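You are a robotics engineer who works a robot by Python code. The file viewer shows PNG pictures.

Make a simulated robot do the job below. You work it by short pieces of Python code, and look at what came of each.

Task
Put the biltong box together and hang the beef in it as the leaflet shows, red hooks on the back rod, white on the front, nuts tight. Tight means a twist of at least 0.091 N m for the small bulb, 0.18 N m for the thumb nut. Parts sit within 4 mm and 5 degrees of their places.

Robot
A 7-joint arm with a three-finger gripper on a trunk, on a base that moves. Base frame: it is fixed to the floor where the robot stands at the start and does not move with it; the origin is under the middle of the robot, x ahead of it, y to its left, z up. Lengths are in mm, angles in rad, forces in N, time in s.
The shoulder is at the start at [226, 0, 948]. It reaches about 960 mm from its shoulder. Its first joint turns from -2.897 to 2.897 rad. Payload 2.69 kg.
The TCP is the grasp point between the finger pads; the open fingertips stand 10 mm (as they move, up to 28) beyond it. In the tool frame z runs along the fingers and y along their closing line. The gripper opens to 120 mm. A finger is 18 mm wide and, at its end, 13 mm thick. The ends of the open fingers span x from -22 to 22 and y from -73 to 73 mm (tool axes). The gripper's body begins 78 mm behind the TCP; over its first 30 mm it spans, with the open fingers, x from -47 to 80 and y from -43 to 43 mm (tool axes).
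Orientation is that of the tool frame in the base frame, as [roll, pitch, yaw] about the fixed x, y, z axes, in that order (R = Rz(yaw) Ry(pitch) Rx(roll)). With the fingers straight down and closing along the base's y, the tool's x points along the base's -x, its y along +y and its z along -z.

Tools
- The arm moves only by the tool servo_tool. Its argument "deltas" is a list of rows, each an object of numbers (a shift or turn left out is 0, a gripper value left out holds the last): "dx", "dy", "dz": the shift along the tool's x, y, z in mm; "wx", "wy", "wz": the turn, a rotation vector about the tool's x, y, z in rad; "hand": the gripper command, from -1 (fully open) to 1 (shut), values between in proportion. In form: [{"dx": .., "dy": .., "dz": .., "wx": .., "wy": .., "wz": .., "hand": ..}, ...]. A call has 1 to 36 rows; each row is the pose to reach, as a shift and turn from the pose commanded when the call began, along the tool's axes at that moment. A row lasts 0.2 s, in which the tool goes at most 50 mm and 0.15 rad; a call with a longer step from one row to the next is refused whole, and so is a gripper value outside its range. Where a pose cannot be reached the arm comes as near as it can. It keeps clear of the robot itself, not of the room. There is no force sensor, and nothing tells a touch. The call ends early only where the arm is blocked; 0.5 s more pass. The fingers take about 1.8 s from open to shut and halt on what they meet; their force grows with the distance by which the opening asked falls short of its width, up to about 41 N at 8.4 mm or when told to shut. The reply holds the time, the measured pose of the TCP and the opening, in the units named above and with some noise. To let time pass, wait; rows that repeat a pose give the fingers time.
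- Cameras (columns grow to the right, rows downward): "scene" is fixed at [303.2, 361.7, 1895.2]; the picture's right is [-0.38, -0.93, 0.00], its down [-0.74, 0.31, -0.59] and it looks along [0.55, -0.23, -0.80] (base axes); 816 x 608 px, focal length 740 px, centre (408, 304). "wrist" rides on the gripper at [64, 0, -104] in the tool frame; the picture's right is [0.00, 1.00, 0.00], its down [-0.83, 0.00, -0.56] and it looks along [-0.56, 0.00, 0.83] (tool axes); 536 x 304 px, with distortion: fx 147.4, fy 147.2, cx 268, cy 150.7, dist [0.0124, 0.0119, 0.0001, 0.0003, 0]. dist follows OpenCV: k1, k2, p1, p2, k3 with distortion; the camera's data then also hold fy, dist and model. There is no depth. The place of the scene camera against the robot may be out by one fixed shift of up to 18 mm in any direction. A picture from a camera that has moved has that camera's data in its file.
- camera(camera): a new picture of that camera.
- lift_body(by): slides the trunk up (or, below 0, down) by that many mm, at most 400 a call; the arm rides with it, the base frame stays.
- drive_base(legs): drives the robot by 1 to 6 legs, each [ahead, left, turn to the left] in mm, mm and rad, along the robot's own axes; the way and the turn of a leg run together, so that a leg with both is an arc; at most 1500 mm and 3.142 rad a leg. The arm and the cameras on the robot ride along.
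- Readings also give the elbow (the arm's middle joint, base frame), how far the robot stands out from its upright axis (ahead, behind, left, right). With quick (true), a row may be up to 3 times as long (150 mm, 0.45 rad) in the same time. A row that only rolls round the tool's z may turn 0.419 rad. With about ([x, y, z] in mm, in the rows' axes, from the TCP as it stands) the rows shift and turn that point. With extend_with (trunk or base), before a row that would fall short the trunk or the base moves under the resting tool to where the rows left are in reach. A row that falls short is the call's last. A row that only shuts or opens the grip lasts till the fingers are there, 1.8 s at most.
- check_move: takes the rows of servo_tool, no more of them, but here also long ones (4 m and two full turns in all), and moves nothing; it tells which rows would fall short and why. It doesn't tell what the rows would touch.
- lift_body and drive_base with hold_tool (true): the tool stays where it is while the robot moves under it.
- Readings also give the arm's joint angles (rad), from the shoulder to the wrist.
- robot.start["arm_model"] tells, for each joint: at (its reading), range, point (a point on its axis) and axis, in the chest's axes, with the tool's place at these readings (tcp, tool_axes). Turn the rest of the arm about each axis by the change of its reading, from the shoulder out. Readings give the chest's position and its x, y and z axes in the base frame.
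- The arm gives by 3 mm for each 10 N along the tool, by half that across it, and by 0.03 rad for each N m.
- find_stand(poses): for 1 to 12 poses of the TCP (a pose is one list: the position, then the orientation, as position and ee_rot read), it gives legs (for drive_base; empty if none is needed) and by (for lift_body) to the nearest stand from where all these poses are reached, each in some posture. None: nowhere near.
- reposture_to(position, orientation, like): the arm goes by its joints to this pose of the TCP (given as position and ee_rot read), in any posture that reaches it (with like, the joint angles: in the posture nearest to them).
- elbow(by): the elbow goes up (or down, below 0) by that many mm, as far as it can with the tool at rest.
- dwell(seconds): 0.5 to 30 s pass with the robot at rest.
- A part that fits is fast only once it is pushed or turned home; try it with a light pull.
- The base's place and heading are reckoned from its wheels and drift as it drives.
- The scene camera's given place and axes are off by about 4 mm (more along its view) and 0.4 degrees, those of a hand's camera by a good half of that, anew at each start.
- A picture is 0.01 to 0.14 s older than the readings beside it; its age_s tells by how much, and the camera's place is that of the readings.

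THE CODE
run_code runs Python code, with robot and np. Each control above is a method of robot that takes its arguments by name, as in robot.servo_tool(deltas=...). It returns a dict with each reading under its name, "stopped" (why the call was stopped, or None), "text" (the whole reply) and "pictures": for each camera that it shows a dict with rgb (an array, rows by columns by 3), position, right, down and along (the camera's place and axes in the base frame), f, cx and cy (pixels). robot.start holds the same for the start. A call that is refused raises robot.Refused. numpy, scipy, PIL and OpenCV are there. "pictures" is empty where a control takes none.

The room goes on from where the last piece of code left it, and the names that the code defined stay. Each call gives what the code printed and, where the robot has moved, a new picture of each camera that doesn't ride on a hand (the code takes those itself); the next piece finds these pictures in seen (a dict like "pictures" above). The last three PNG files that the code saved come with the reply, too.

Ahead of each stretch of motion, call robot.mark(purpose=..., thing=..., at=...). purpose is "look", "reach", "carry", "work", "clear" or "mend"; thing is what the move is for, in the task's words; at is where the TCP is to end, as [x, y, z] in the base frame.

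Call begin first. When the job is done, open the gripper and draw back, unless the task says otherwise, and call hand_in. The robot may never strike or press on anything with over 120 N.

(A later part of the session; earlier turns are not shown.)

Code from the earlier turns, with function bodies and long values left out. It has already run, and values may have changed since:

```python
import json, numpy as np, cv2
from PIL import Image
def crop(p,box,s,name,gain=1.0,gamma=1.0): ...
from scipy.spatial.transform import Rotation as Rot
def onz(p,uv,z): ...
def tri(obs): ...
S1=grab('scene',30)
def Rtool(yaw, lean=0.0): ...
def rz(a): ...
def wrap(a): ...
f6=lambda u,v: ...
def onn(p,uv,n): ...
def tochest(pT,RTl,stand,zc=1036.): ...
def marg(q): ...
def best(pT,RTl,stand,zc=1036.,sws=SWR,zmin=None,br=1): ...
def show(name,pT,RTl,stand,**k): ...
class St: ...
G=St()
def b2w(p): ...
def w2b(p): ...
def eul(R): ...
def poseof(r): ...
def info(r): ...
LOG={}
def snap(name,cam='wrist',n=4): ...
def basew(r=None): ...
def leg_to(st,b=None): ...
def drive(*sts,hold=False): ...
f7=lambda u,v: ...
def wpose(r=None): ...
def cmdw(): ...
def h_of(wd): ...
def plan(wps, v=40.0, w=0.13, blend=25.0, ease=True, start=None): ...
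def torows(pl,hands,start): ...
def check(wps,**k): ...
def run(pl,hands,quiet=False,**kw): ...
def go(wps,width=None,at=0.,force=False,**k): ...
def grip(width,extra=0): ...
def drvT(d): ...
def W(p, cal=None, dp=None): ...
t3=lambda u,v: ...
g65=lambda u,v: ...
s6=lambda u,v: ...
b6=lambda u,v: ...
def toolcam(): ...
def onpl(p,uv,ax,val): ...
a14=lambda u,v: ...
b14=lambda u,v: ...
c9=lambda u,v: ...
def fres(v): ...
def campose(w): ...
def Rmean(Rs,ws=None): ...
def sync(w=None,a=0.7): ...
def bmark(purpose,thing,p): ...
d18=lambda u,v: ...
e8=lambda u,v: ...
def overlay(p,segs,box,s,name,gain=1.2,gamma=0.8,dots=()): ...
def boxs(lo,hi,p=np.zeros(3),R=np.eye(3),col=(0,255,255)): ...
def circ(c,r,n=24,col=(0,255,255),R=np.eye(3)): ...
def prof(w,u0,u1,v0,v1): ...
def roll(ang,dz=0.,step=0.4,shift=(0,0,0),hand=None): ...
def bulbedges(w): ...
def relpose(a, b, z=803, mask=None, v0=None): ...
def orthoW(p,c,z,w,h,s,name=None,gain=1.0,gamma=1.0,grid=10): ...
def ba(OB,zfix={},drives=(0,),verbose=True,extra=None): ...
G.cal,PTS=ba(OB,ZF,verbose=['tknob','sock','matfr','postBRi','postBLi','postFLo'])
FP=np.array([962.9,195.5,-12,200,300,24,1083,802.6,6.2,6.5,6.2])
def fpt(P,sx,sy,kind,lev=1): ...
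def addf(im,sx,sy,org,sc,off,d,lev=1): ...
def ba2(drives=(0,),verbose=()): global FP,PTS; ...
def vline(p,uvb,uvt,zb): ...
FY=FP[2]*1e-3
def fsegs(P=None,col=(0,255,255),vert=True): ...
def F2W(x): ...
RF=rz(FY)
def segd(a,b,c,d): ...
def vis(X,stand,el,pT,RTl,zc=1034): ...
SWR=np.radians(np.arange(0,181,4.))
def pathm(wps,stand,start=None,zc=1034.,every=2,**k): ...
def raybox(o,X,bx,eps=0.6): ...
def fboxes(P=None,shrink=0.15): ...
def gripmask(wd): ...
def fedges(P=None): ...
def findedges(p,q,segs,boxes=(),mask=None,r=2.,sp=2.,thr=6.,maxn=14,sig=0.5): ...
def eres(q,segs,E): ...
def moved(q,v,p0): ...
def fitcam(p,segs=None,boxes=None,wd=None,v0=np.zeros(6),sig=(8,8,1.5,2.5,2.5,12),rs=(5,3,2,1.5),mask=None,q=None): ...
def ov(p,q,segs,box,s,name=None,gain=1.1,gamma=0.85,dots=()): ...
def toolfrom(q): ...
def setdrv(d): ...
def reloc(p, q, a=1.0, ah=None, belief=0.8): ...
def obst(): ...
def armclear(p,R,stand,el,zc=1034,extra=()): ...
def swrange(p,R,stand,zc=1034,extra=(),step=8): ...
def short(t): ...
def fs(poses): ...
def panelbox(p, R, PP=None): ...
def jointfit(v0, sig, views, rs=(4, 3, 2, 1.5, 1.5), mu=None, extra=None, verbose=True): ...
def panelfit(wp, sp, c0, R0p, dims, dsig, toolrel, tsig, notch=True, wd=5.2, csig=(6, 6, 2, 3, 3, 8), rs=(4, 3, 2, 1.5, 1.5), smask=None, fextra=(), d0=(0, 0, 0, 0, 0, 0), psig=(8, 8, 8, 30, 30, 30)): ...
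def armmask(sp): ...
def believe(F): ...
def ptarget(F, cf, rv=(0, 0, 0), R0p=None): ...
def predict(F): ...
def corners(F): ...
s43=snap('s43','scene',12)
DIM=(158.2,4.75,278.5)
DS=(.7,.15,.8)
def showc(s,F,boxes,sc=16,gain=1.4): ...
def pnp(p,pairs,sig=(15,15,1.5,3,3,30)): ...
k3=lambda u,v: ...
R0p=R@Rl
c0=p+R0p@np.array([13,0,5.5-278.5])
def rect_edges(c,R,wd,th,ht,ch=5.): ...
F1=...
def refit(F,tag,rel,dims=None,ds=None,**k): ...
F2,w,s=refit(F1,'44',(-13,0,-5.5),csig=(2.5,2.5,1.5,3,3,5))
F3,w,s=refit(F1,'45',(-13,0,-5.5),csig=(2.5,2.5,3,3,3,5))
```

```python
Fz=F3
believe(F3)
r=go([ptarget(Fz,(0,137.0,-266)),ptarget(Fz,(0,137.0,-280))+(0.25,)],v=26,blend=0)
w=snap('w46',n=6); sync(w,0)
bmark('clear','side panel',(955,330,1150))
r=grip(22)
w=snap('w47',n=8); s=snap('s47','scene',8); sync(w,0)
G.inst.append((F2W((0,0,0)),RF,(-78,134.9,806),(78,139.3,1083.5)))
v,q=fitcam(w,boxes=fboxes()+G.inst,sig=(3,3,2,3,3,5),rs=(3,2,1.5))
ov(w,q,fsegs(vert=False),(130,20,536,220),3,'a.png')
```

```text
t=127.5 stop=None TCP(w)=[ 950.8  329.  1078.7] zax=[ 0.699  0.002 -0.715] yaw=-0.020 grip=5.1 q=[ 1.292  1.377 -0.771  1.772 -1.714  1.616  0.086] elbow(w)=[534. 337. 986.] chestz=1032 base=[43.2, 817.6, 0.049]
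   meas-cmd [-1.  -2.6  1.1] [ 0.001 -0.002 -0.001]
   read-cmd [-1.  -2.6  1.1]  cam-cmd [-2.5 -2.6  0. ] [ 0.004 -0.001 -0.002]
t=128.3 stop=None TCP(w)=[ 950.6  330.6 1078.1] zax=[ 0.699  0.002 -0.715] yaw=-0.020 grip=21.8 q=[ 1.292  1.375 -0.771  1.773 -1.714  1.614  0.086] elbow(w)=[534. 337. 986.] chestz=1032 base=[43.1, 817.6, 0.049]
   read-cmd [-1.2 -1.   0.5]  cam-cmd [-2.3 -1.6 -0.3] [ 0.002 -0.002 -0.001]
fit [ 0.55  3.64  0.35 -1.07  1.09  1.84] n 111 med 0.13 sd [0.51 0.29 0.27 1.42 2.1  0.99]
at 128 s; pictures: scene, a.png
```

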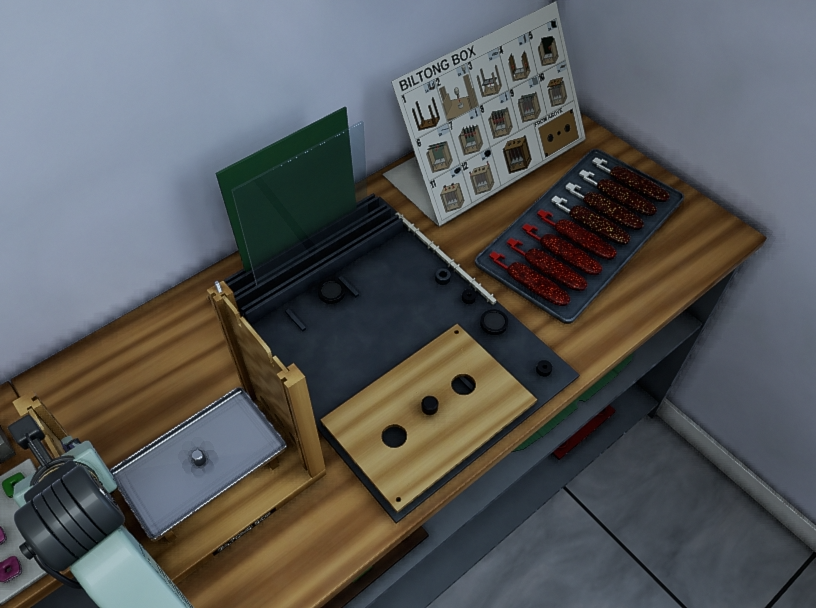

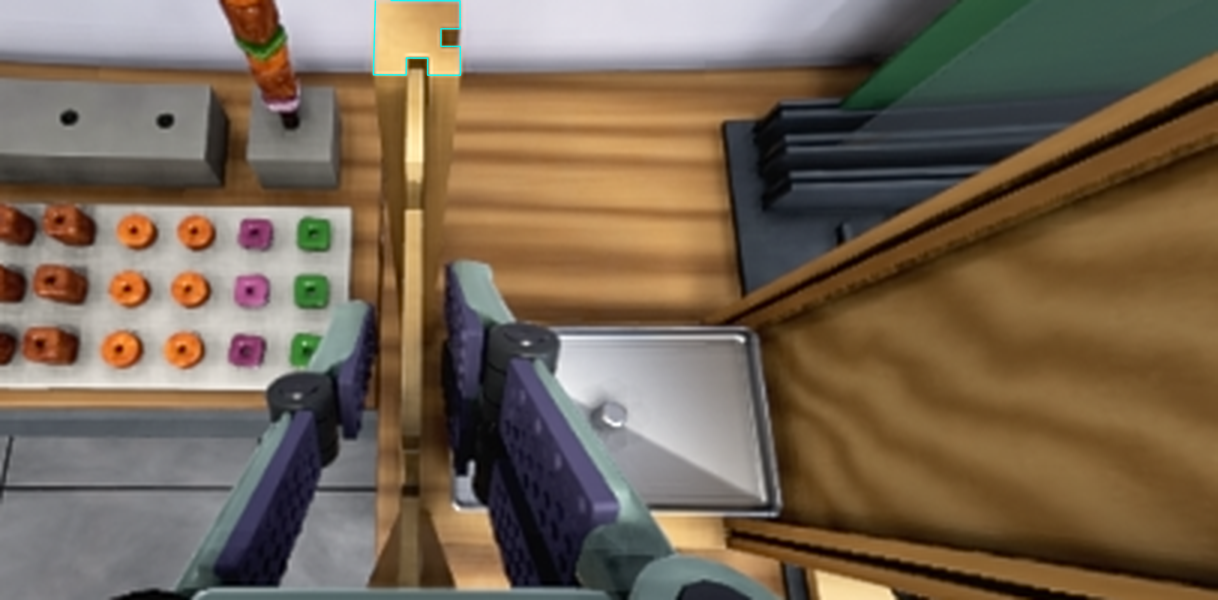

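```python
reloc(w,q,0.8,0.5)
print([onz(W(S1),f6(*u),1066.2).round(1) for u in [(94,498),(877,98),(187,598),(978,186)]])
BPp=F2W((87.1,0,0))
for lean in (44,50):
  a2=np.radians(lean); Rg=Rtool(np.pi/2,a2); out=[]
  for n in (300,345,390):
    for t in range(-400,151,40):
        for h in (-0.5,-0.25,0,0.25,0.5):
            st=(n,t,h); o=best((BPp[0],BPp[1],1372),Rg,st,sws=SWR)
            if o is None or o[2][0]>1.28: continue
            o2=best((BPp[0],BPp[1],1078),Rg,st,sws=SWR); pk=[best((1270,-196,z),Rg,st,sws=SWR) for z in (1060,1125)]
            if o2 is None: continue
            v=[vis(fpt(FP,1,sy,'lmi'),st,o[3],(BPp[0],BPp[1],1372),Rg) for sy in (-1,1)]
            out.append((o[0],st,round(o2[0],2),np.round(v),[None if x is None else round(x[0],2) for x in pk],o[2].round(2),o[3].round()))
  out.sort(key=lambda o:-o[0]); print('lean',lean)
  for o in out[:4]+[o for o in out if o[4][1] is not None][:4]: print('%.2f'%o[0],*o[1:])
```

```text
drv [  0.122 -14.801  -4.451]
   fit-cmd [-1.8 -0.7 -0. ] [ 0.001 -0.001 -0.   ]
[array([1271.3,  -68.1, 1066.2]), array([1267.8, -326.3, 1066.2]), array([1223.5,  -67.1, 1066.2]), array([1218.8, -324.8, 1066.2])]
lean 44
0.09 (390, -40, 0) 0.6 [140. 218.] [None, None] [ 0.27  2.07 -0.63  0.97 -1.14  1.9  -0.32] [ 913. -101. 1233.]
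0.09 (390, -80, 0) 0.6 [142. 218.] [None, None] [ 0.14  2.06 -0.59  0.93 -1.27  1.91 -0.29] [ 920. -103. 1231.]
0.09 (390, -40, -0.25) 0.6 [141. 218.] [None, None] [-0.16  2.07 -0.61  0.87 -1.31  1.91 -0.32] [ 912. -103. 1235.]
0.09 (390, -120, 0) 0.6 [147. 218.] [np.float64(0.15), None] [ 0.03  2.07 -0.61  0.87 -1.35  1.9  -0.3 ] [ 919. -110. 1235.]
0.07 (390, -200, 0) 0.6 [144. 218.] [np.float64(0.33), np.float64(0.18)] [-0.27  2.09 -0.49  0.65 -1.71  1.93 -0.36] [ 898. -105. 1242.]
0.04 (390, -280, 0.25) 0.61 [134. 218.] [np.float64(0.34), np.float64(0.18)] [-0.2   2.13 -0.23  0.46 -2.12  1.96 -0.49] [ 865.  -92. 1256.]
0.03 (390, -240, 0) 0.61 [135. 218.] [np.float64(0.37), np.float64(0.25)] [-0.54  2.14 -0.06  0.43 -2.37  1.98 -0.52] [ 860.  -92. 1259.]
lean 50
0.18 (390, -80, 0) 0.68 [150. 219.] [None, None] [ 0.18  1.98 -0.54  1.05 -1.27  1.83 -0.25] [ 933. -118. 1207.]
0.17 (390, -160, 0) 0.67 [155. 219.] [np.float64(0.29), None] [-0.06  1.99 -0.51  0.93 -1.48  1.83 -0.25] [ 931. -124. 1211.]
0.17 (390, -120, 0) 0.68 [156. 219.] [None, None] [ 0.08  1.99 -0.54  1.   -1.34  1.82 -0.24] [ 933. -126. 1210.]
0.17 (390, -40, -0.25) 0.68 [151. 219.] [None, None] [-0.12  1.99 -0.55  1.   -1.3   1.83 -0.27] [ 926. -119. 1210.]
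0.16 (390, -200, 0) 0.67 [155. 219.] [np.float64(0.36), np.float64(0.22)] [-0.19  2.   -0.47  0.84 -1.63  1.84 -0.27] [ 922. -125. 1214.]
0.15 (390, -160, -0.25) 0.67 [152. 219.] [np.float64(0.36), np.float64(0.21)] [-0.51  2.02 -0.43  0.75 -1.73  1.85 -0.32] [ 906. -121. 1220.]
0.15 (390, -240, 0) 0.68 [153. 219.] [np.float64(0.4), np.float64(0.29)] [-0.35  2.02 -0.38  0.71 -1.84  1.85 -0.33] [ 904. -122. 1221.]
0.15 (390, -280, 0.25) 0.67 [149. 219.] [np.float64(0.37), np.float64(0.23)] [-0.06  2.01 -0.38  0.72 -1.81  1.86 -0.34] [ 902. -117. 1220.]
at 128 s; pictures: none, as the robot has not moved
```

```python
a2=np.radians(50); Rg=Rtool(np.pi/2-0.012,a2); stD=(388,-222,0)
r=go([((950,331,1130),None,0.7),((915,400,1205),Rtool(0.75,0.8))],blend=30)
print(armclear(*cmdw(),basew(),b2w(r['elbow'])))
bmark('reach','back panel',(1270,-196,1060))
r=drive(stD); G.cal['drv'][G.drive]=G.cal['drv'][G.drive-1].copy()
w=snap('w48',n=8); sync(w)
overlay(w,fsegs(vert=False),(0,0,536,220),3,'a.png',dots=[PTS[k] for k in ('lidh','nut1','nut2','cap1','cap2','lknob','leaf','racktl','racktr','matfr','r1','r4','w1')])
```

```text
t=130.8 stop=None TCP(w)=[ 916.7  400.1 1205.9] zax=[ 0.522  0.491 -0.697] yaw=0.749 grip=21.8 q=[ 1.232  1.712 -0.747  1.335 -1.026  1.778 -0.552] elbow(w)=[ 555.  351. 1107.] chestz=1029 base=[43.1, 817.6, 0.049]
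   meas-cmd [1.7 0.1 0.9] [0.001 0.002 0.002]
185.1000130846731
t=138.7 stop=None TCP(w)=[1104.5 -420.6 1206.3] zax=[ 0.372  0.612 -0.697] yaw=1.021 grip=21.8 q=[ 1.23   1.712 -0.745  1.333 -1.028  1.778 -0.552] elbow(w)=[ 770. -564. 1106.] chestz=1028 base=[454.3, -100.3, 0.31]
base(w) [ 403.83  -242.043    0.007]
at 139 s; pictures: scene, a.png
```

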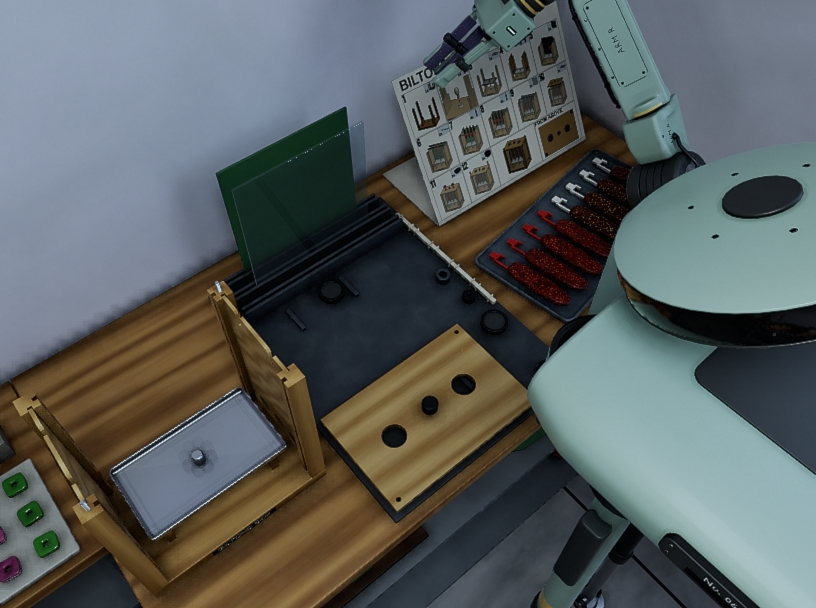

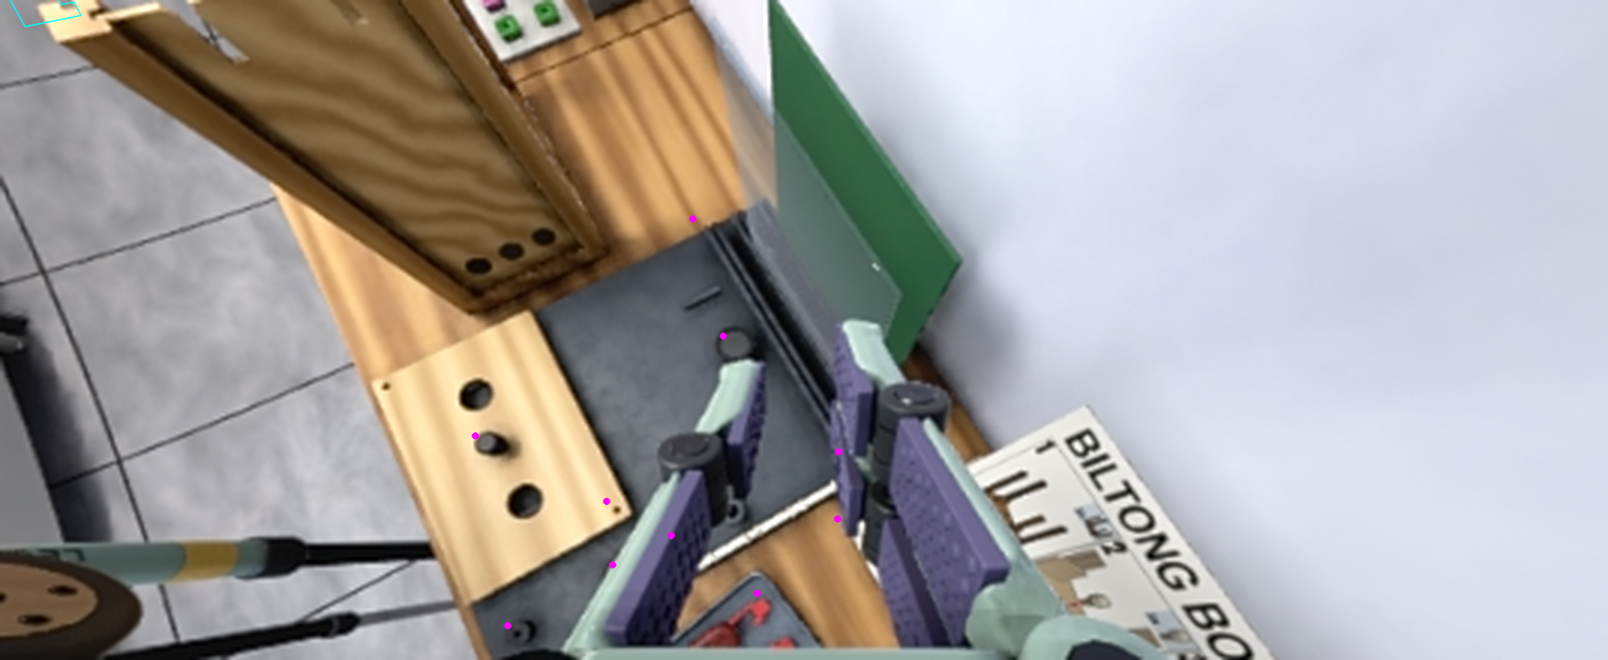

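```python
q=pnp(w,[(PTS['lidh'],t3(616,510)),(PTS['nut2'],t3(518,633)),(PTS['lknob'],t3(486,443)),(PTS['cap1'],t3(735,344)),(PTS['matfr'],t3(471,603)),(PTS['lidv'],t3(475,395)),(PTS['lidbr'],t3(632,518)),(fpt(FP,-1,-1,'c00'),t3(56,41)),(np.array([1268.5,-326.3,1066.2]),t3(962,262))])
reloc(w,q,1.0,0.9); print(basew())
PG=np.array([1267.5,-197.3,1060])
wps=[((1220,-290,1175),Rg),((PG[0],PG[1]-22,1122),Rg)]
print(check(wps,blend=30))
for p,R,u in [(wps[0][0],Rg,0),(wps[1][0],Rg,0),(PG,Rg,0)]: print(np.round(p),swrange(p,R,basew(),step=20))
```

```text
pnp [-2.8 17.1 -0.1 -0.8  0.5 13.9] [ 0.  -0.1 -0.6  0.2 -0.  -0.2 -0.2  0.1  9.8 28.8  0.5  0.  -0.2 -1.5  0.1 -0.1 -0.1  0. ]
drv [-7.707  0.337  6.813]
   fit-cmd [ 0.   0.  -0.7] [-0.001  0.001  0.001]
[ 398.592 -232.481    0.018]
(9, 'every row is in reach')
[1220 -290 1175] 60:z1218 m0.02 c313 | 80:z1193 m0.13 c314 | 100:z1166 m0.14 c313 | 120:z1142 m0.06 c312
[1268. -219. 1122.] 40:z1212 m0.01 c300 | 60:z1192 m0.10 c304 | 80:z1167 m0.21 c306 | 100:z1140 m0.26 c306 | 120:z1115 m0.18 c303 | 140:z1094 m0.07 c297
[1268. -197. 1060.] 40:z1212 m0.01 c304 | 60:z1181 m0.14 c310 | 80:z1143 m0.28 c311 | 100:z1102 m0.41 c311 | 120:z1063 m0.29 c308 | 140:z1032 m0.15 c301 | 160:z1011 m0.01 c289
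at 139 s; pictures: scene
```

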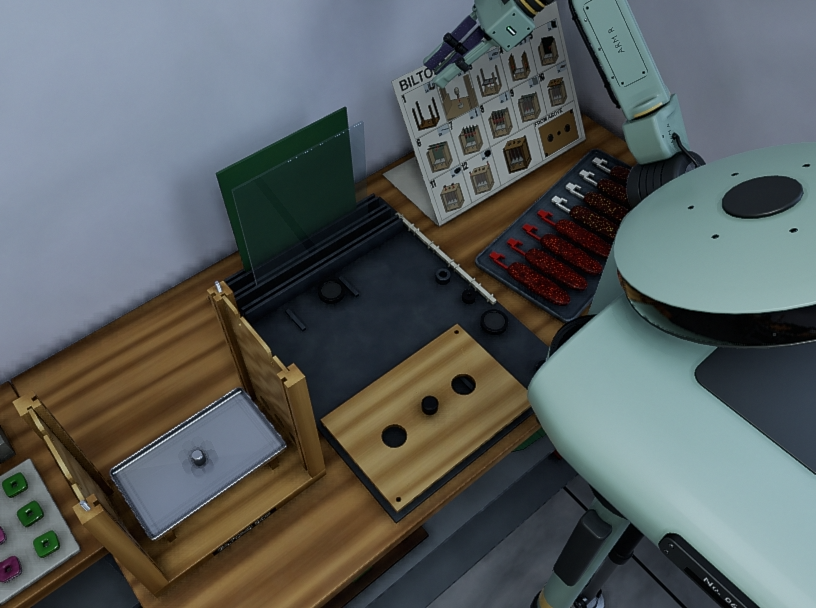

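```python
print('leaflet top',tri([(W(w),t3(1088,405)),(W(S1),(391.7,81.2))]))
r=go(wps,blend=30)
w=snap('w49',n=30); sync(w,0.4)
crop(w,(190,0,330,215),6,'a.png',1.6,0.65)
```

```text
leaflet top (array([1293.478, -447.398, 1045.255]), [array([-0.3,  0.4]), array([-0.3, -0.3])])
t=140.9 stop=None TCP(w)=[1267.5 -218.9 1123.1] zax=[ 0.01   0.767 -0.641] yaw=1.559 grip=21.8 q=[ 0.531  1.754 -0.937  0.595 -1.093  1.854 -1.152] elbow(w)=[ 940. -378. 1116.] chestz=1028 base=[454.4, -100.5, 0.31]
   meas-cmd [-0.   0.4  1.1] [ 0.002 -0.001 -0.001]
   read-cmd [-0.   0.4  1.1]  cam-cmd [-1.  -0.5 -0.4] [ 0.002  0.002 -0.001]
at 141 s; pictures: scene, a.png
```

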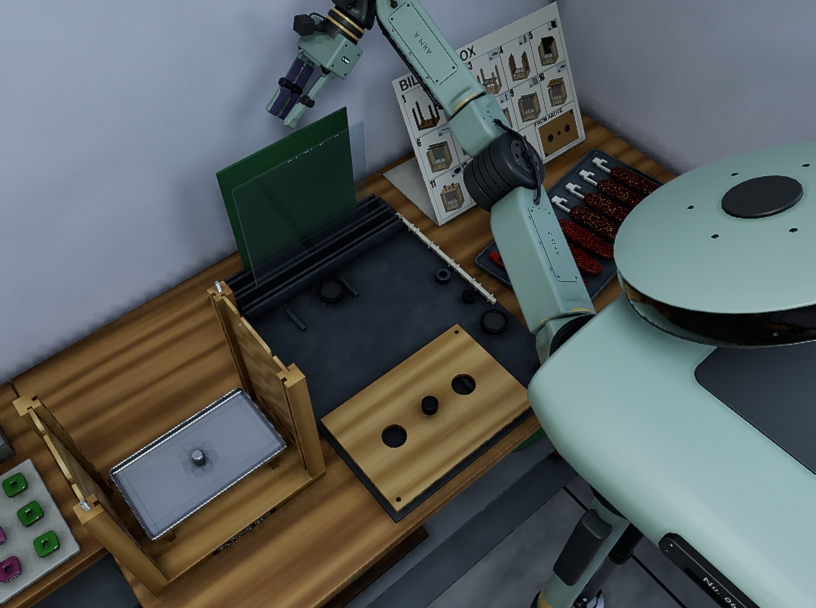

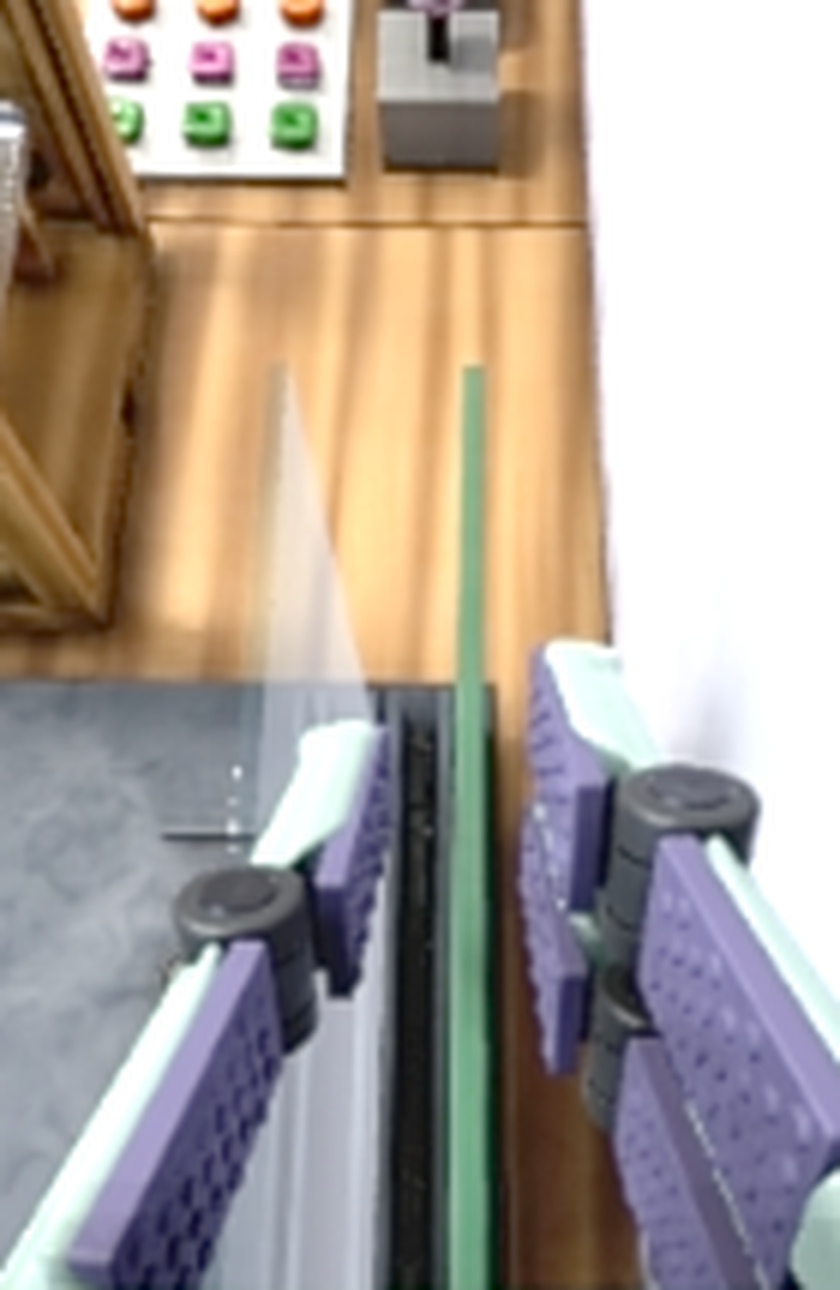

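```python
q=W(w); dcam=(cmdw()[0]-b2w(campose(w)[0]))*[1,1,0]
e1=onz(q,(190+474/6,367/6),1066.2)+dcam; e2=onz(q,(190+469/6,1280/6),1066.2)+dcam; yw=np.arctan2(*(e1-e2)[[1,0]]); print(e1,e2,yw-np.pi/2)
u=(e1-e2)/np.linalg.norm(e1-e2); PG=e1-129*u; PG[2]=1060; print(PG)
Rg=Rtool(np.pi/2+(yw-np.pi/2-0.012)/2,a2)
r=go([(PG+[0,-6,38],Rg),(PG,Rg,0.6)],width=16,v=18,blend=12)
w=snap('w50',n=40); sync(w,0.4)
r=grip(0)
w2=snap('w51',n=6); sync(w2,0)
a=overlay(w,[],(235,75,290,215),9,None,1.2,0.8); b=overlay(w,[],(235,75,290,215),9,None,5,0.6); c=overlay(LOG['w49'],[],(235,100,290,240),9,None,5,0.6)
Image.fromarray(np.hstack([a,b,c])).save('a.png')
```

```text
[1272.064  -71.454 1066.2  ] [1268.962 -279.133 1066.2  ] -0.014936249298965976
[1270.137 -200.44  1060.   ]
t=142.7 stop=None TCP(w)=[1270.1 -200.3 1060.4] zax=[ 0.01   0.767 -0.641] yaw=1.559 grip=15.9 q=[ 0.595  1.611 -0.958  0.822 -1.114  1.742 -1.107] elbow(w)=[ 942. -402. 1063.] chestz=1028 base=[454.4, -100.5, 0.31]
   meas-cmd [0.  0.1 0.4] [ 0.002 -0.001  0.001]
   read-cmd [0.  0.1 0.4]  cam-cmd [ 0.1 -2.3 -0.5] [0.    0.002 0.001]
t=143.7 stop=None TCP(w)=[1270.  -200.4 1060.4] zax=[ 0.009  0.768 -0.641] yaw=1.546 grip=5.1 q=[ 0.595  1.611 -0.96   0.822 -1.112  1.742 -1.1  ] elbow(w)=[ 942. -402. 1063.] chestz=1028 base=[454.4, -100.5, 0.31]
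   read-cmd [-0.1  0.5  0.4]  cam-cmd [-0.6 -1.8  0.3] [ 0.002  0.008 -0.004]
at 144 s; pictures: scene, a.png
```

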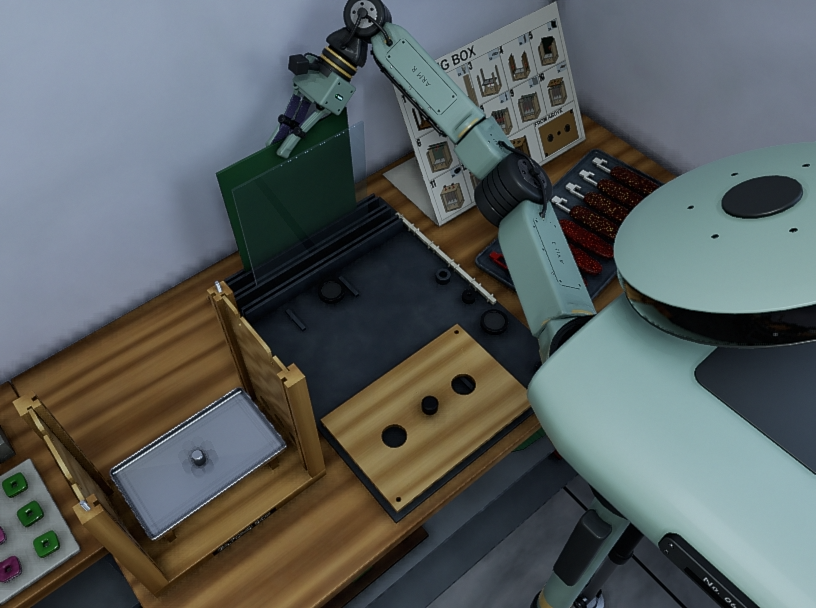

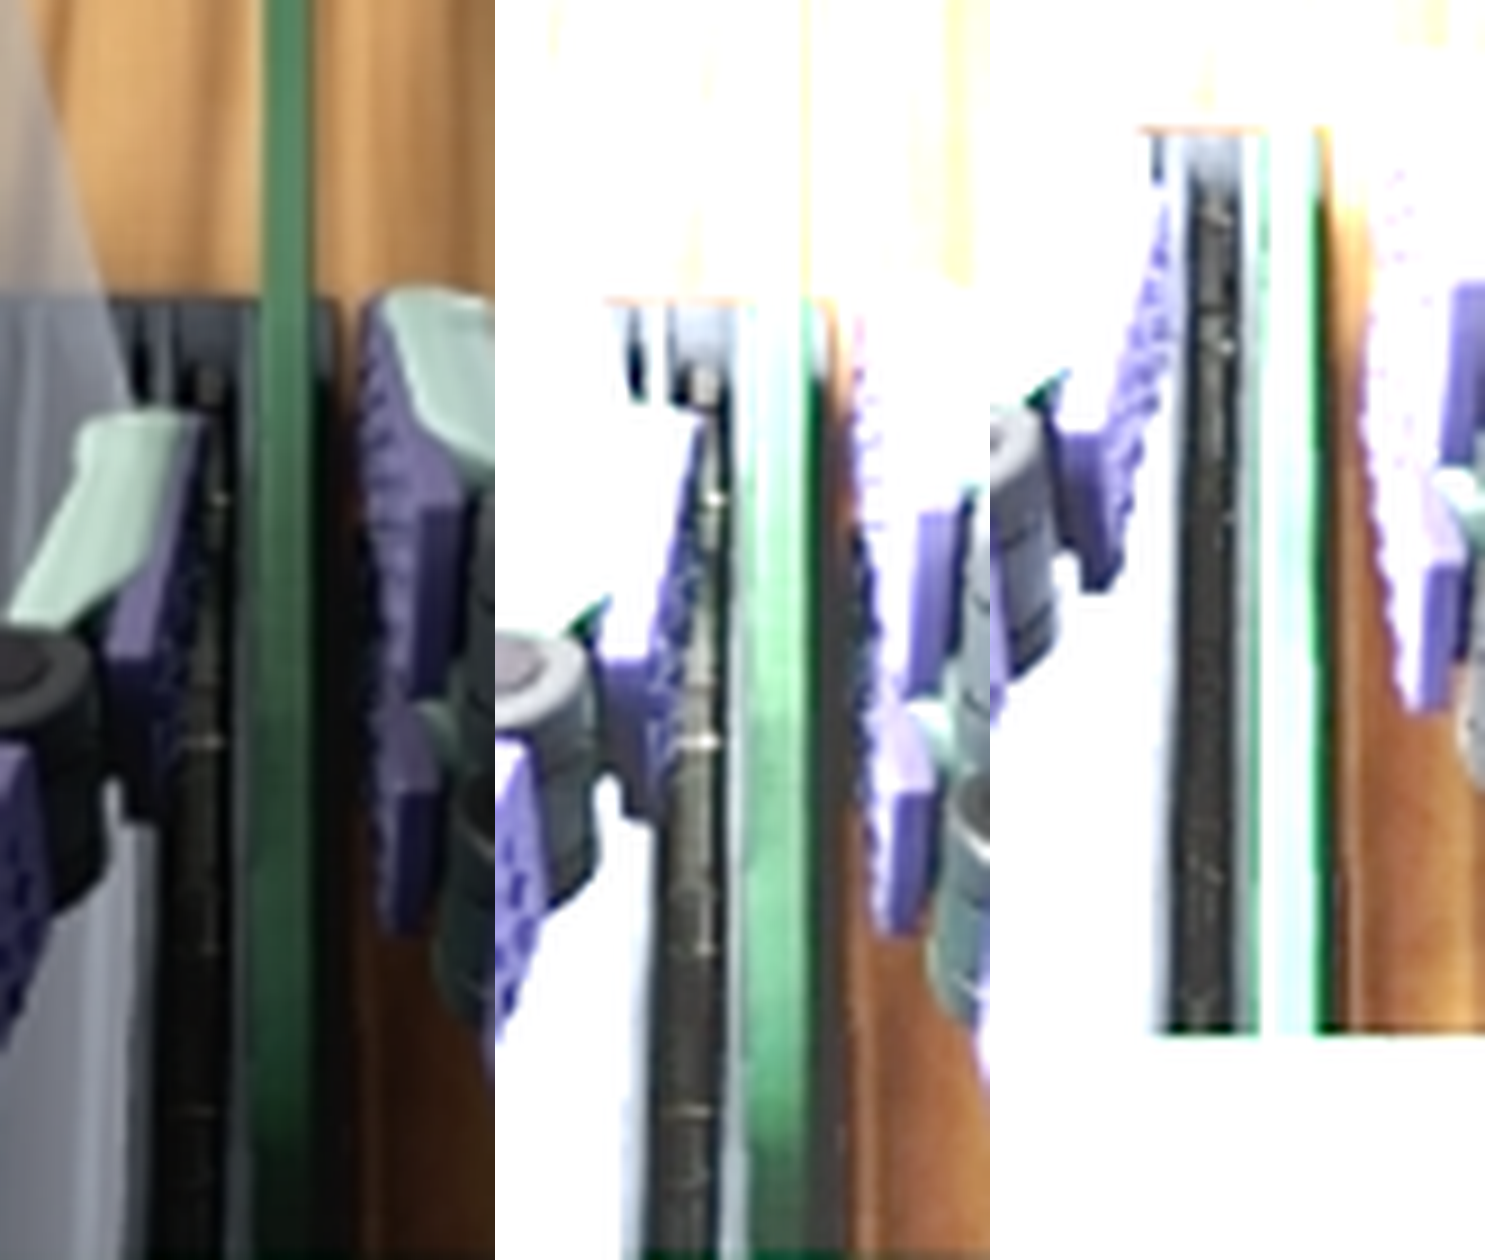

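```python
q=W(LOG['w50']); dc=np.array([0.4,1.5,0])
for nm,uv,z in [('rod end',(235+211/9,75+368/9),799),('chan front',(235+173/9,75+330/9),820),('chan back',(235+245/9,75+330/9),820),('chan front2',(235+154/9,75+1100/9),820),('chan back2',(235+229/9,75+1100/9),820),('collar',(235+205/9,75+742/9),802),('collar',(235+198/9,75+1110/9),802),('rack end',(235+165/9,75+303/9),820),('rack back',(235+335/9,75+320/9),820)]: print(nm,(onz(q,uv,z)+dc).round(1))
bmark('carry','back panel',(BPp[0],BPp[1],1078))
Rg2=Rtool(np.pi/2+FY,a2)
wps=[(PG+[0,0,56],None,0.5),((1268,-120,1122),None),((1258,85,1135),Rg2),((1130,180,1290),Rg2),((1090,BPp[1]+2,1376),Rg2),((BPp[0],BPp[1]+1,1376),Rg2,0.6)]
print(check(wps,blend=24))
for p,R,u in plan(wps,blend=24)[8::4]: print(np.round(p),swrange(p,R,basew(),step=15,extra=[(np.array([1221,-66,1060.]),np.array([1219,-325,1060.]),6)]))
```

```text
rod end [1247.8  -27.3  799. ]
chan front [1237.5  -26.2  820. ]
chan back [1259.3  -26.3  820. ]
chan front2 [1236.7 -248.6  820. ]
chan back2 [1255.8 -248.8  820. ]
collar [1247.5 -150.2  802. ]
collar [1246.8 -251.7  802. ]
rack end [1234.9  -17.   820. ]
rack back [1286.5  -23.1  820. ]
(22, 'every row is in reach')
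[1262.    2. 1130.] 60:z1213 m0.04 c156 | 75:z1186 m0.15 c149 | 90:z1157 m0.26 c139 | 105:z1128 m0.36 c127 | 120:z1101 m0.43 c115 | 135:z1078 m0.33 c104 | 150:z1061 m0.22 c96 | 165:z1050 m0.11 c92 | 180:z1046 m0.01 c91
[1216.  116. 1186.] 75:z1213 m0.07 c204 | 90:z1185 m0.18 c192 | 105:z1157 m0.28 c178 | 120:z1131 m0.38 c164 | 135:z1109 m0.37 c152 | 150:z1092 m0.26 c145 | 165:z1081 m0.15 c136 | 180:z1077 m0.06 c115
[1129.  180. 1294.] 90:z1239 m0.01 c233 | 105:z1216 m0.11 c217 | 120:z1194 m0.20 c198 | 135:z1176 m0.27 c171 | 150:z1161 m0.21 c144 | 165:z1152 m0.11 c117 | 180:z1149 m0.03 c90
[1056.  195. 1376.] 120:z1246 m0.03 c197 | 135:z1232 m0.09 c173 | 150:z1221 m0.14 c149 | 165:z1214 m0.07 c126
at 144 s; pictures: scene
```

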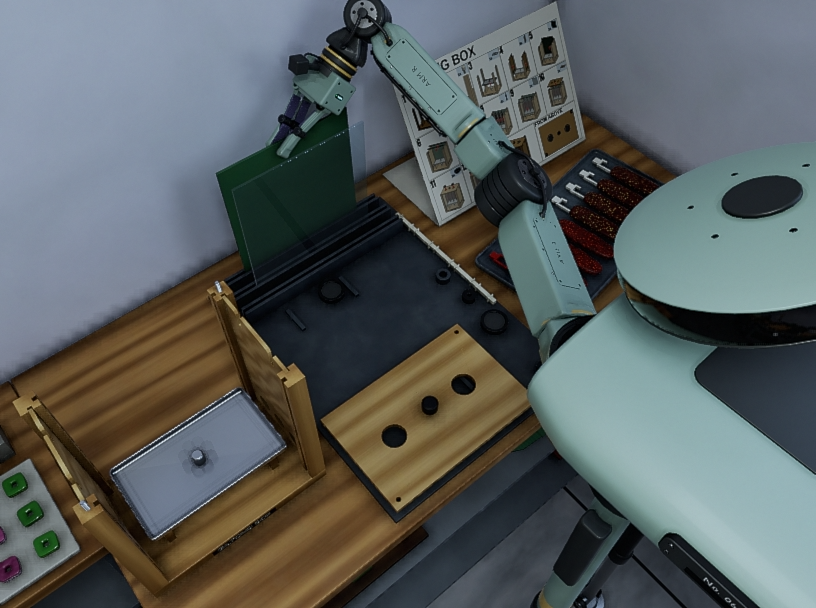

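```python
wps[-2]=((1090,BPp[1]+2,1383),Rg2); wps[-1]=((BPp[0],BPp[1]+1,1383),Rg2,0.6)
r=go(wps,blend=24)
w=snap('w52',n=10); s=snap('s52','scene',12); sync(w,0.5)
Rl2=Rot.from_euler('y',-a2).as_matrix()@np.diag([1.,-1,-1])
p,R=cmdw(); R0p=R@Rl2; c0=p+R0p@np.array([0,0,6-278.5])
overlay(w,fsegs(vert=False),(60,0,400,220),3,'a.png',1.1,0.85)
overlay(s,fsegs(vert=False)+[(a,b,(255,0,0)) for a,b in rect_edges(c0,R0p,258,4.75,278.5)],(0,130,260,430),3.6,'b.png',1.4,0.85)
```

```text
CHECK would fall short: row 19 (row 19: joint 2 at its end (1 is at the shoulder); short by 6.0 mm and 0.0 rad; another posture of the arm reaches the last pose; with extend_with the robot looks for a place from which the rows are in reach)
Traceback (most recent call last):
  File "code90", line 3, in <module>
    r=go(wps,blend=24)
  File "code16", line 73, in go
    if 'short' in t and 'none' not in t.lower()[:30]: print('CHECK',t); raise RuntimeError('check failed')
                                                                        ^^^^^^^^^^^^^^^^^^^^^^^^^^^^^^^^^^
RuntimeError: check failed
at 144 s; pictures: scene
```

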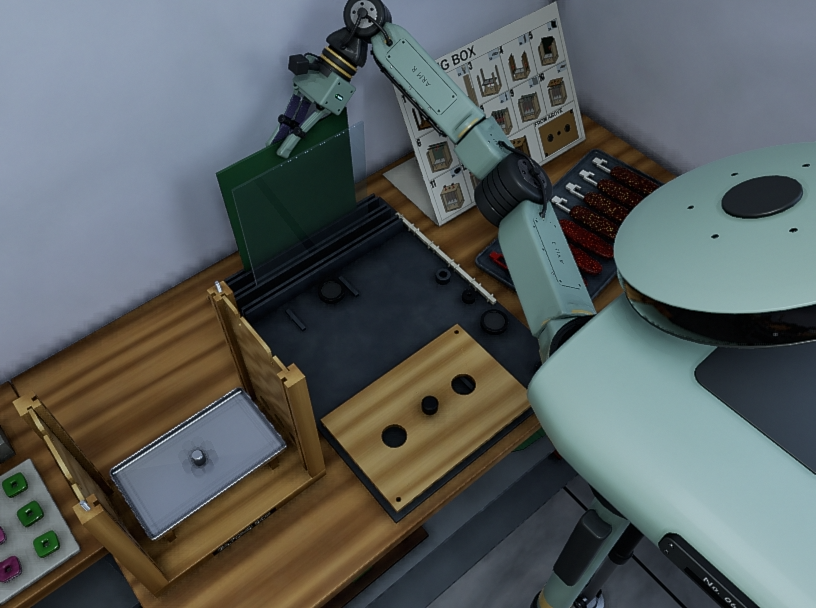

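```python
wps[-2]=((1085,BPp[1]+6,1374),Rg2); wps[-1]=((BPp[0]+1,BPp[1]+5,1376),Rg2,0.6)
r=go(wps,blend=24)
w=snap('w52',n=10); s=snap('s52','scene',12); sync(w,0.5)
Rl2=Rot.from_euler('y',-a2).as_matrix()@np.diag([1.,-1,-1])
p,R=cmdw(); R0p=R@Rl2; c0=p+R0p@np.array([0,0,6-278.5])
overlay(w,fsegs(vert=False),(60,0,400,220),3,'a.png',1.1,0.85)
overlay(s,fsegs(vert=False)+[(a,b,(255,0,0)) for a,b in rect_edges(c0,R0p,258,4.75,278.5)],(0,130,260,430),3.6,'b.png',1.4,0.85)
```

```text
t=148.3 stop=None TCP(w)=[1052.7  199.5 1375.5] zax=[ 0.009  0.768 -0.64 ] yaw=1.557 grip=5.1 q=[-0.185  2.133 -0.742  0.67  -1.412  1.703 -0.326] elbow(w)=[ 903. -148. 1245.] chestz=1028 base=[454.4, -100.4, 0.31]
   meas-cmd [ 1.6  1.  -0.5] [0.003 0.001 0.   ]
   read-cmd [ 1.6  1.  -0.5]  cam-cmd [ 3.1 -0.9 -1. ] [ 0.001  0.003 -0.002]
at 148 s; pictures: scene, a.png, b.png
```

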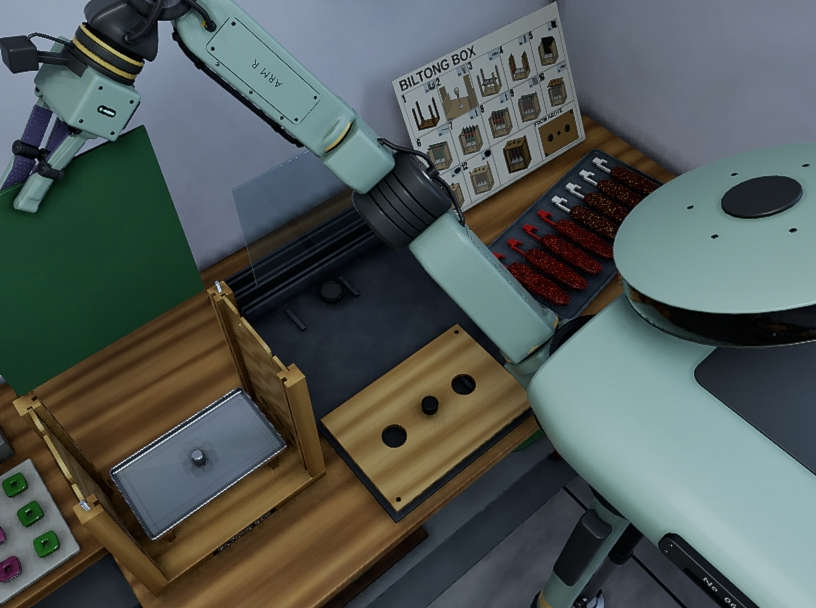

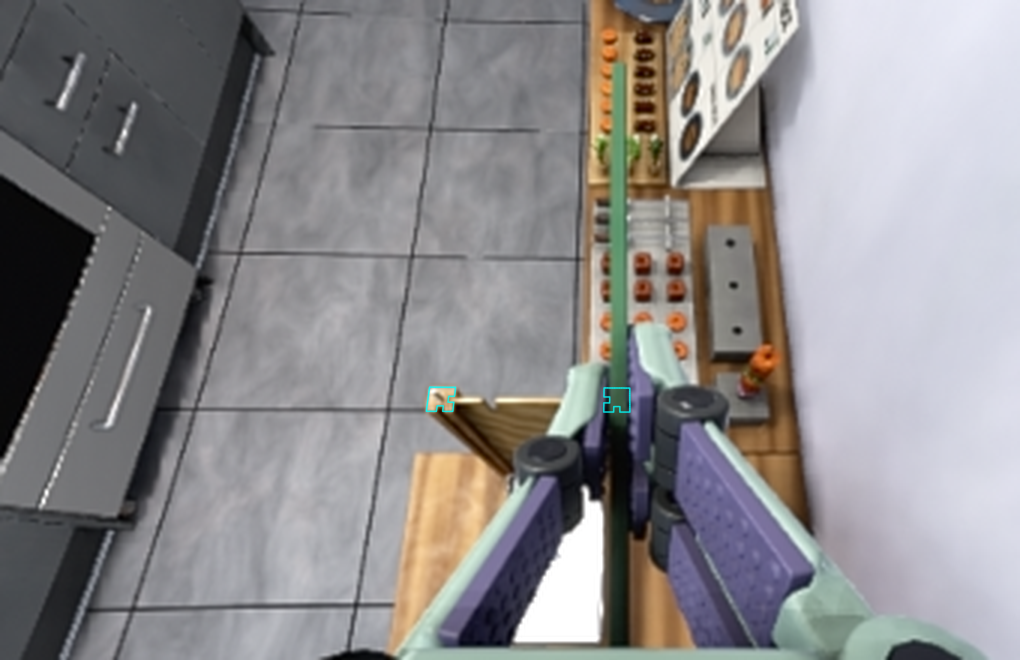

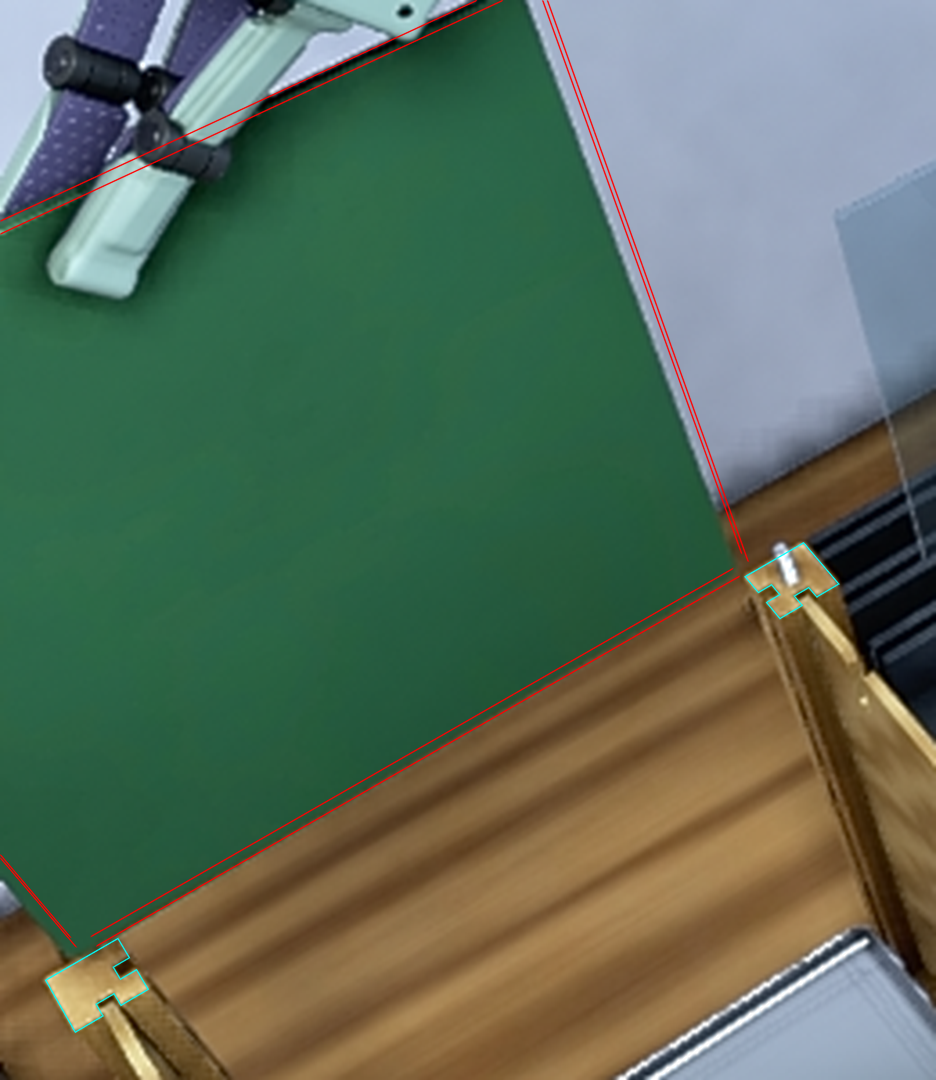

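```python
R90=rz(np.pi/2)
F1=panelfit(w,s,c0,R0p,(258.2,4.75,278.5),(.8,.15,.6),(-3,0,-6),(2.5,0.7,1.0),smask=armmask(s),fextra=G.inst,rs=(3,2,1.5,1.2),csig=(2.5,2.5,1,2.5,2.5,5),d0=(0,4,0,0,0,0))
print(corners(F1))
showc(s,F1,((0,370,55,425),(185,265,240,320)),9)
```

```text
v [  2.     4.2   -1.65  -3.52  -0.77   5.39   0.44   2.05  -0.67  -1.06   0.17   6.94 258.01   5.02 278.52]
sd [0.68 0.13 0.8  0.98 2.41 1.61 0.87 1.01 0.63 1.96 1.94 1.95 0.32 0.1  0.58]
[(78, np.float64(0.14)), (74, np.float64(0.09))]
foot centre (frame) [  90.91    9.55 1101.48] above top 16.62 tilt mrad [-3.5 -0.8  5.4] tool rel [-4.1 -0.3 -5.7]
[array([  91.55, -119.45,   16.94]), array([ 90.27, 138.56,  16.3 ])]
at 148 s; pictures: a.png
```

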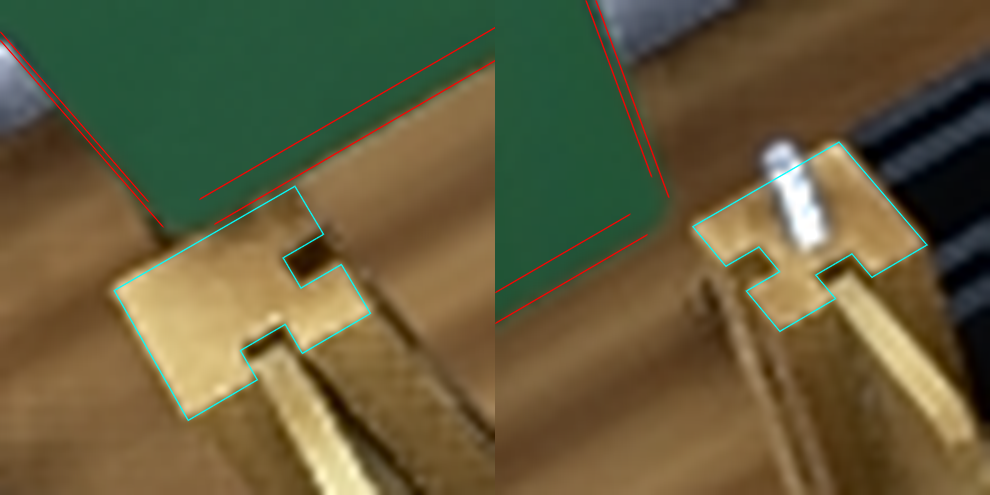

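```python
NS=FP[3]/2-FP[5]/2; print(NS)
believe(F1); GD=(258.05,4.95,278.5); GS=(.3,.1,.5)
r=go([ptarget(F1,(NS,0.5,10),R0p=R90),ptarget(F1,(NS,0,2.0),R0p=R90)+(0.5,)],v=8,blend=5)
F2,w,s=refit(F1,'53',(-4.1,0,-5.7),GD,GS,csig=(2.5,2.5,1.0,3,3,5))
showc(s,F2,((5,378,50,423),(195,270,240,315)),11)
```

```text
86.86618945838786
t=149.8 stop=None TCP(w)=[1049.2  189.4 1360.8] zax=[ 0.019  0.767 -0.641] yaw=1.549 grip=5.1 q=[-0.119  2.056 -0.686  0.845 -1.429  1.7   -0.243] elbow(w)=[ 921. -166. 1222.] chestz=1028 base=[454.4, -100.5, 0.31]
   meas-cmd [-1.   0.   1.1] [ 0.    -0.004 -0.011]
v [ -0.8   -0.37   0.65   0.55   7.19  -1.94   2.86  -0.01   0.17  -2.69   0.78   2.1  257.99   5.07 278.58]
sd [0.6  0.11 0.74 1.28 3.67 2.24 1.04 1.   0.7  2.06 2.   2.3  0.21 0.08 0.47]
[(98, np.float64(0.19)), (77, np.float64(0.08))]
foot centre (frame) [  86.07   -0.38 1087.51] above top 2.65 tilt mrad [ 0.6  7.2 -1.9] tool rel [-5.3  0.3 -4.7]
[array([  85.82, -129.38,    2.59]), array([ 86.32, 128.61,   2.71])]
at 150 s; pictures: scene, a.png
```

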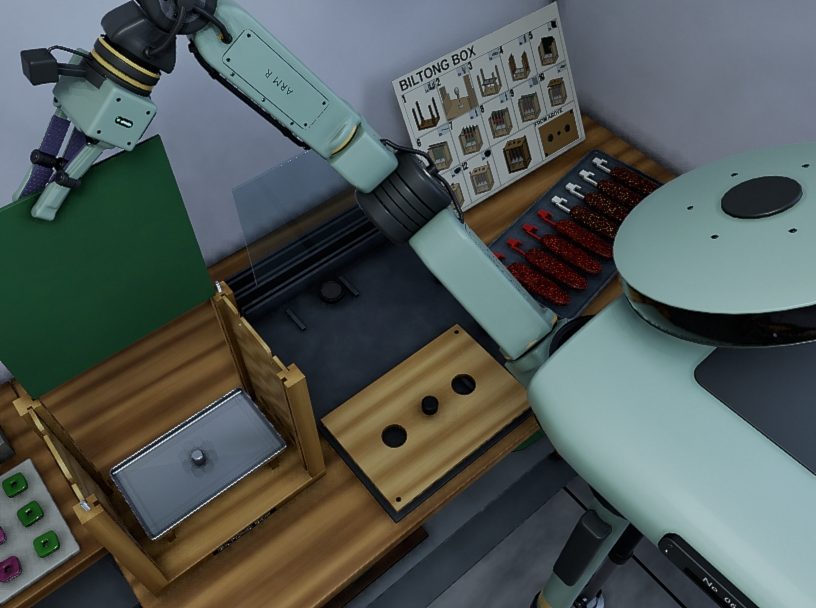

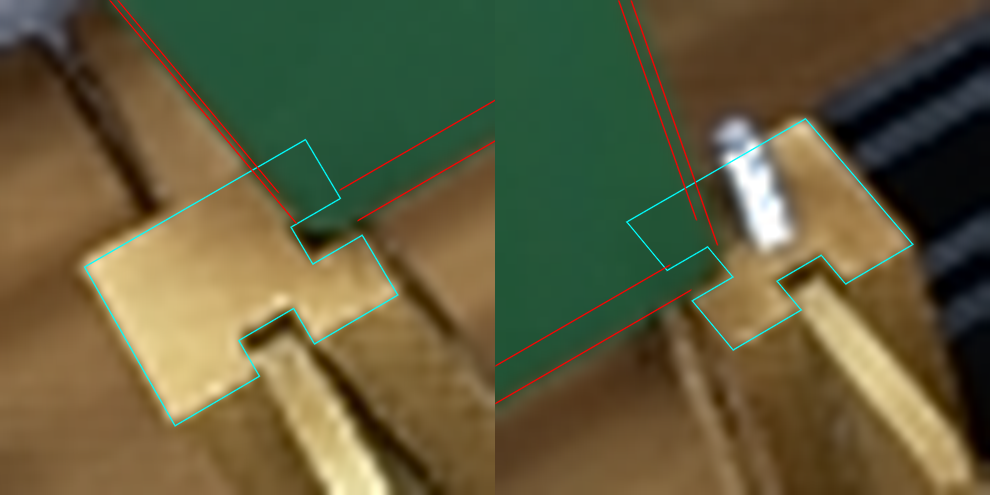

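```python
bmark('work','back panel',ptarget(F1,(NS,0,-280),R0p=R90)[0])
r=go([ptarget(F1,(NS+0.3,0.3,-7),R0p=R90)],v=2.5)
F3,w,s=refit(F1,'54',(-4.6,0,-5.4),GD,GS,csig=(2.5,2.5,3,3,3,5))
showc(s,F3,((5,378,50,423),(195,270,240,315)),11)
```

```text
t=151.1 stop=None TCP(w)=[1046.3  189.9 1358.3] zax=[ 0.02   0.767 -0.641] yaw=1.563 grip=5.1 q=[-0.108  2.04  -0.684  0.881 -1.428  1.691 -0.232] elbow(w)=[ 924. -170. 1214.] chestz=1029 base=[454.4, -100.4, 0.31]
   meas-cmd [-4.2  0.3  7.6] [ 0.    -0.012 -0.006]
v [ -0.98   0.06   5.09   0.46  -0.04 -14.5    3.34   1.21   0.45  -0.05  -0.21  13.88 258.14   4.89 278.85]
sd [0.55 0.12 0.64 1.03 2.33 2.4  0.85 1.   0.74 2.09 2.02 2.46 0.22 0.09 0.46]
[(76, np.float64(0.22)), (77, np.float64(0.12))]
foot centre (frame) [  86.18    0.35 1082.95] above top -1.91 tilt mrad [  0.5  -0.  -14.5] tool rel [-4.6  1.6 -4.5]
[array([  84.31, -128.71,   -1.97]), array([ 88.06, 129.4 ,  -1.85])]
at 151 s; pictures: scene, a.png
```

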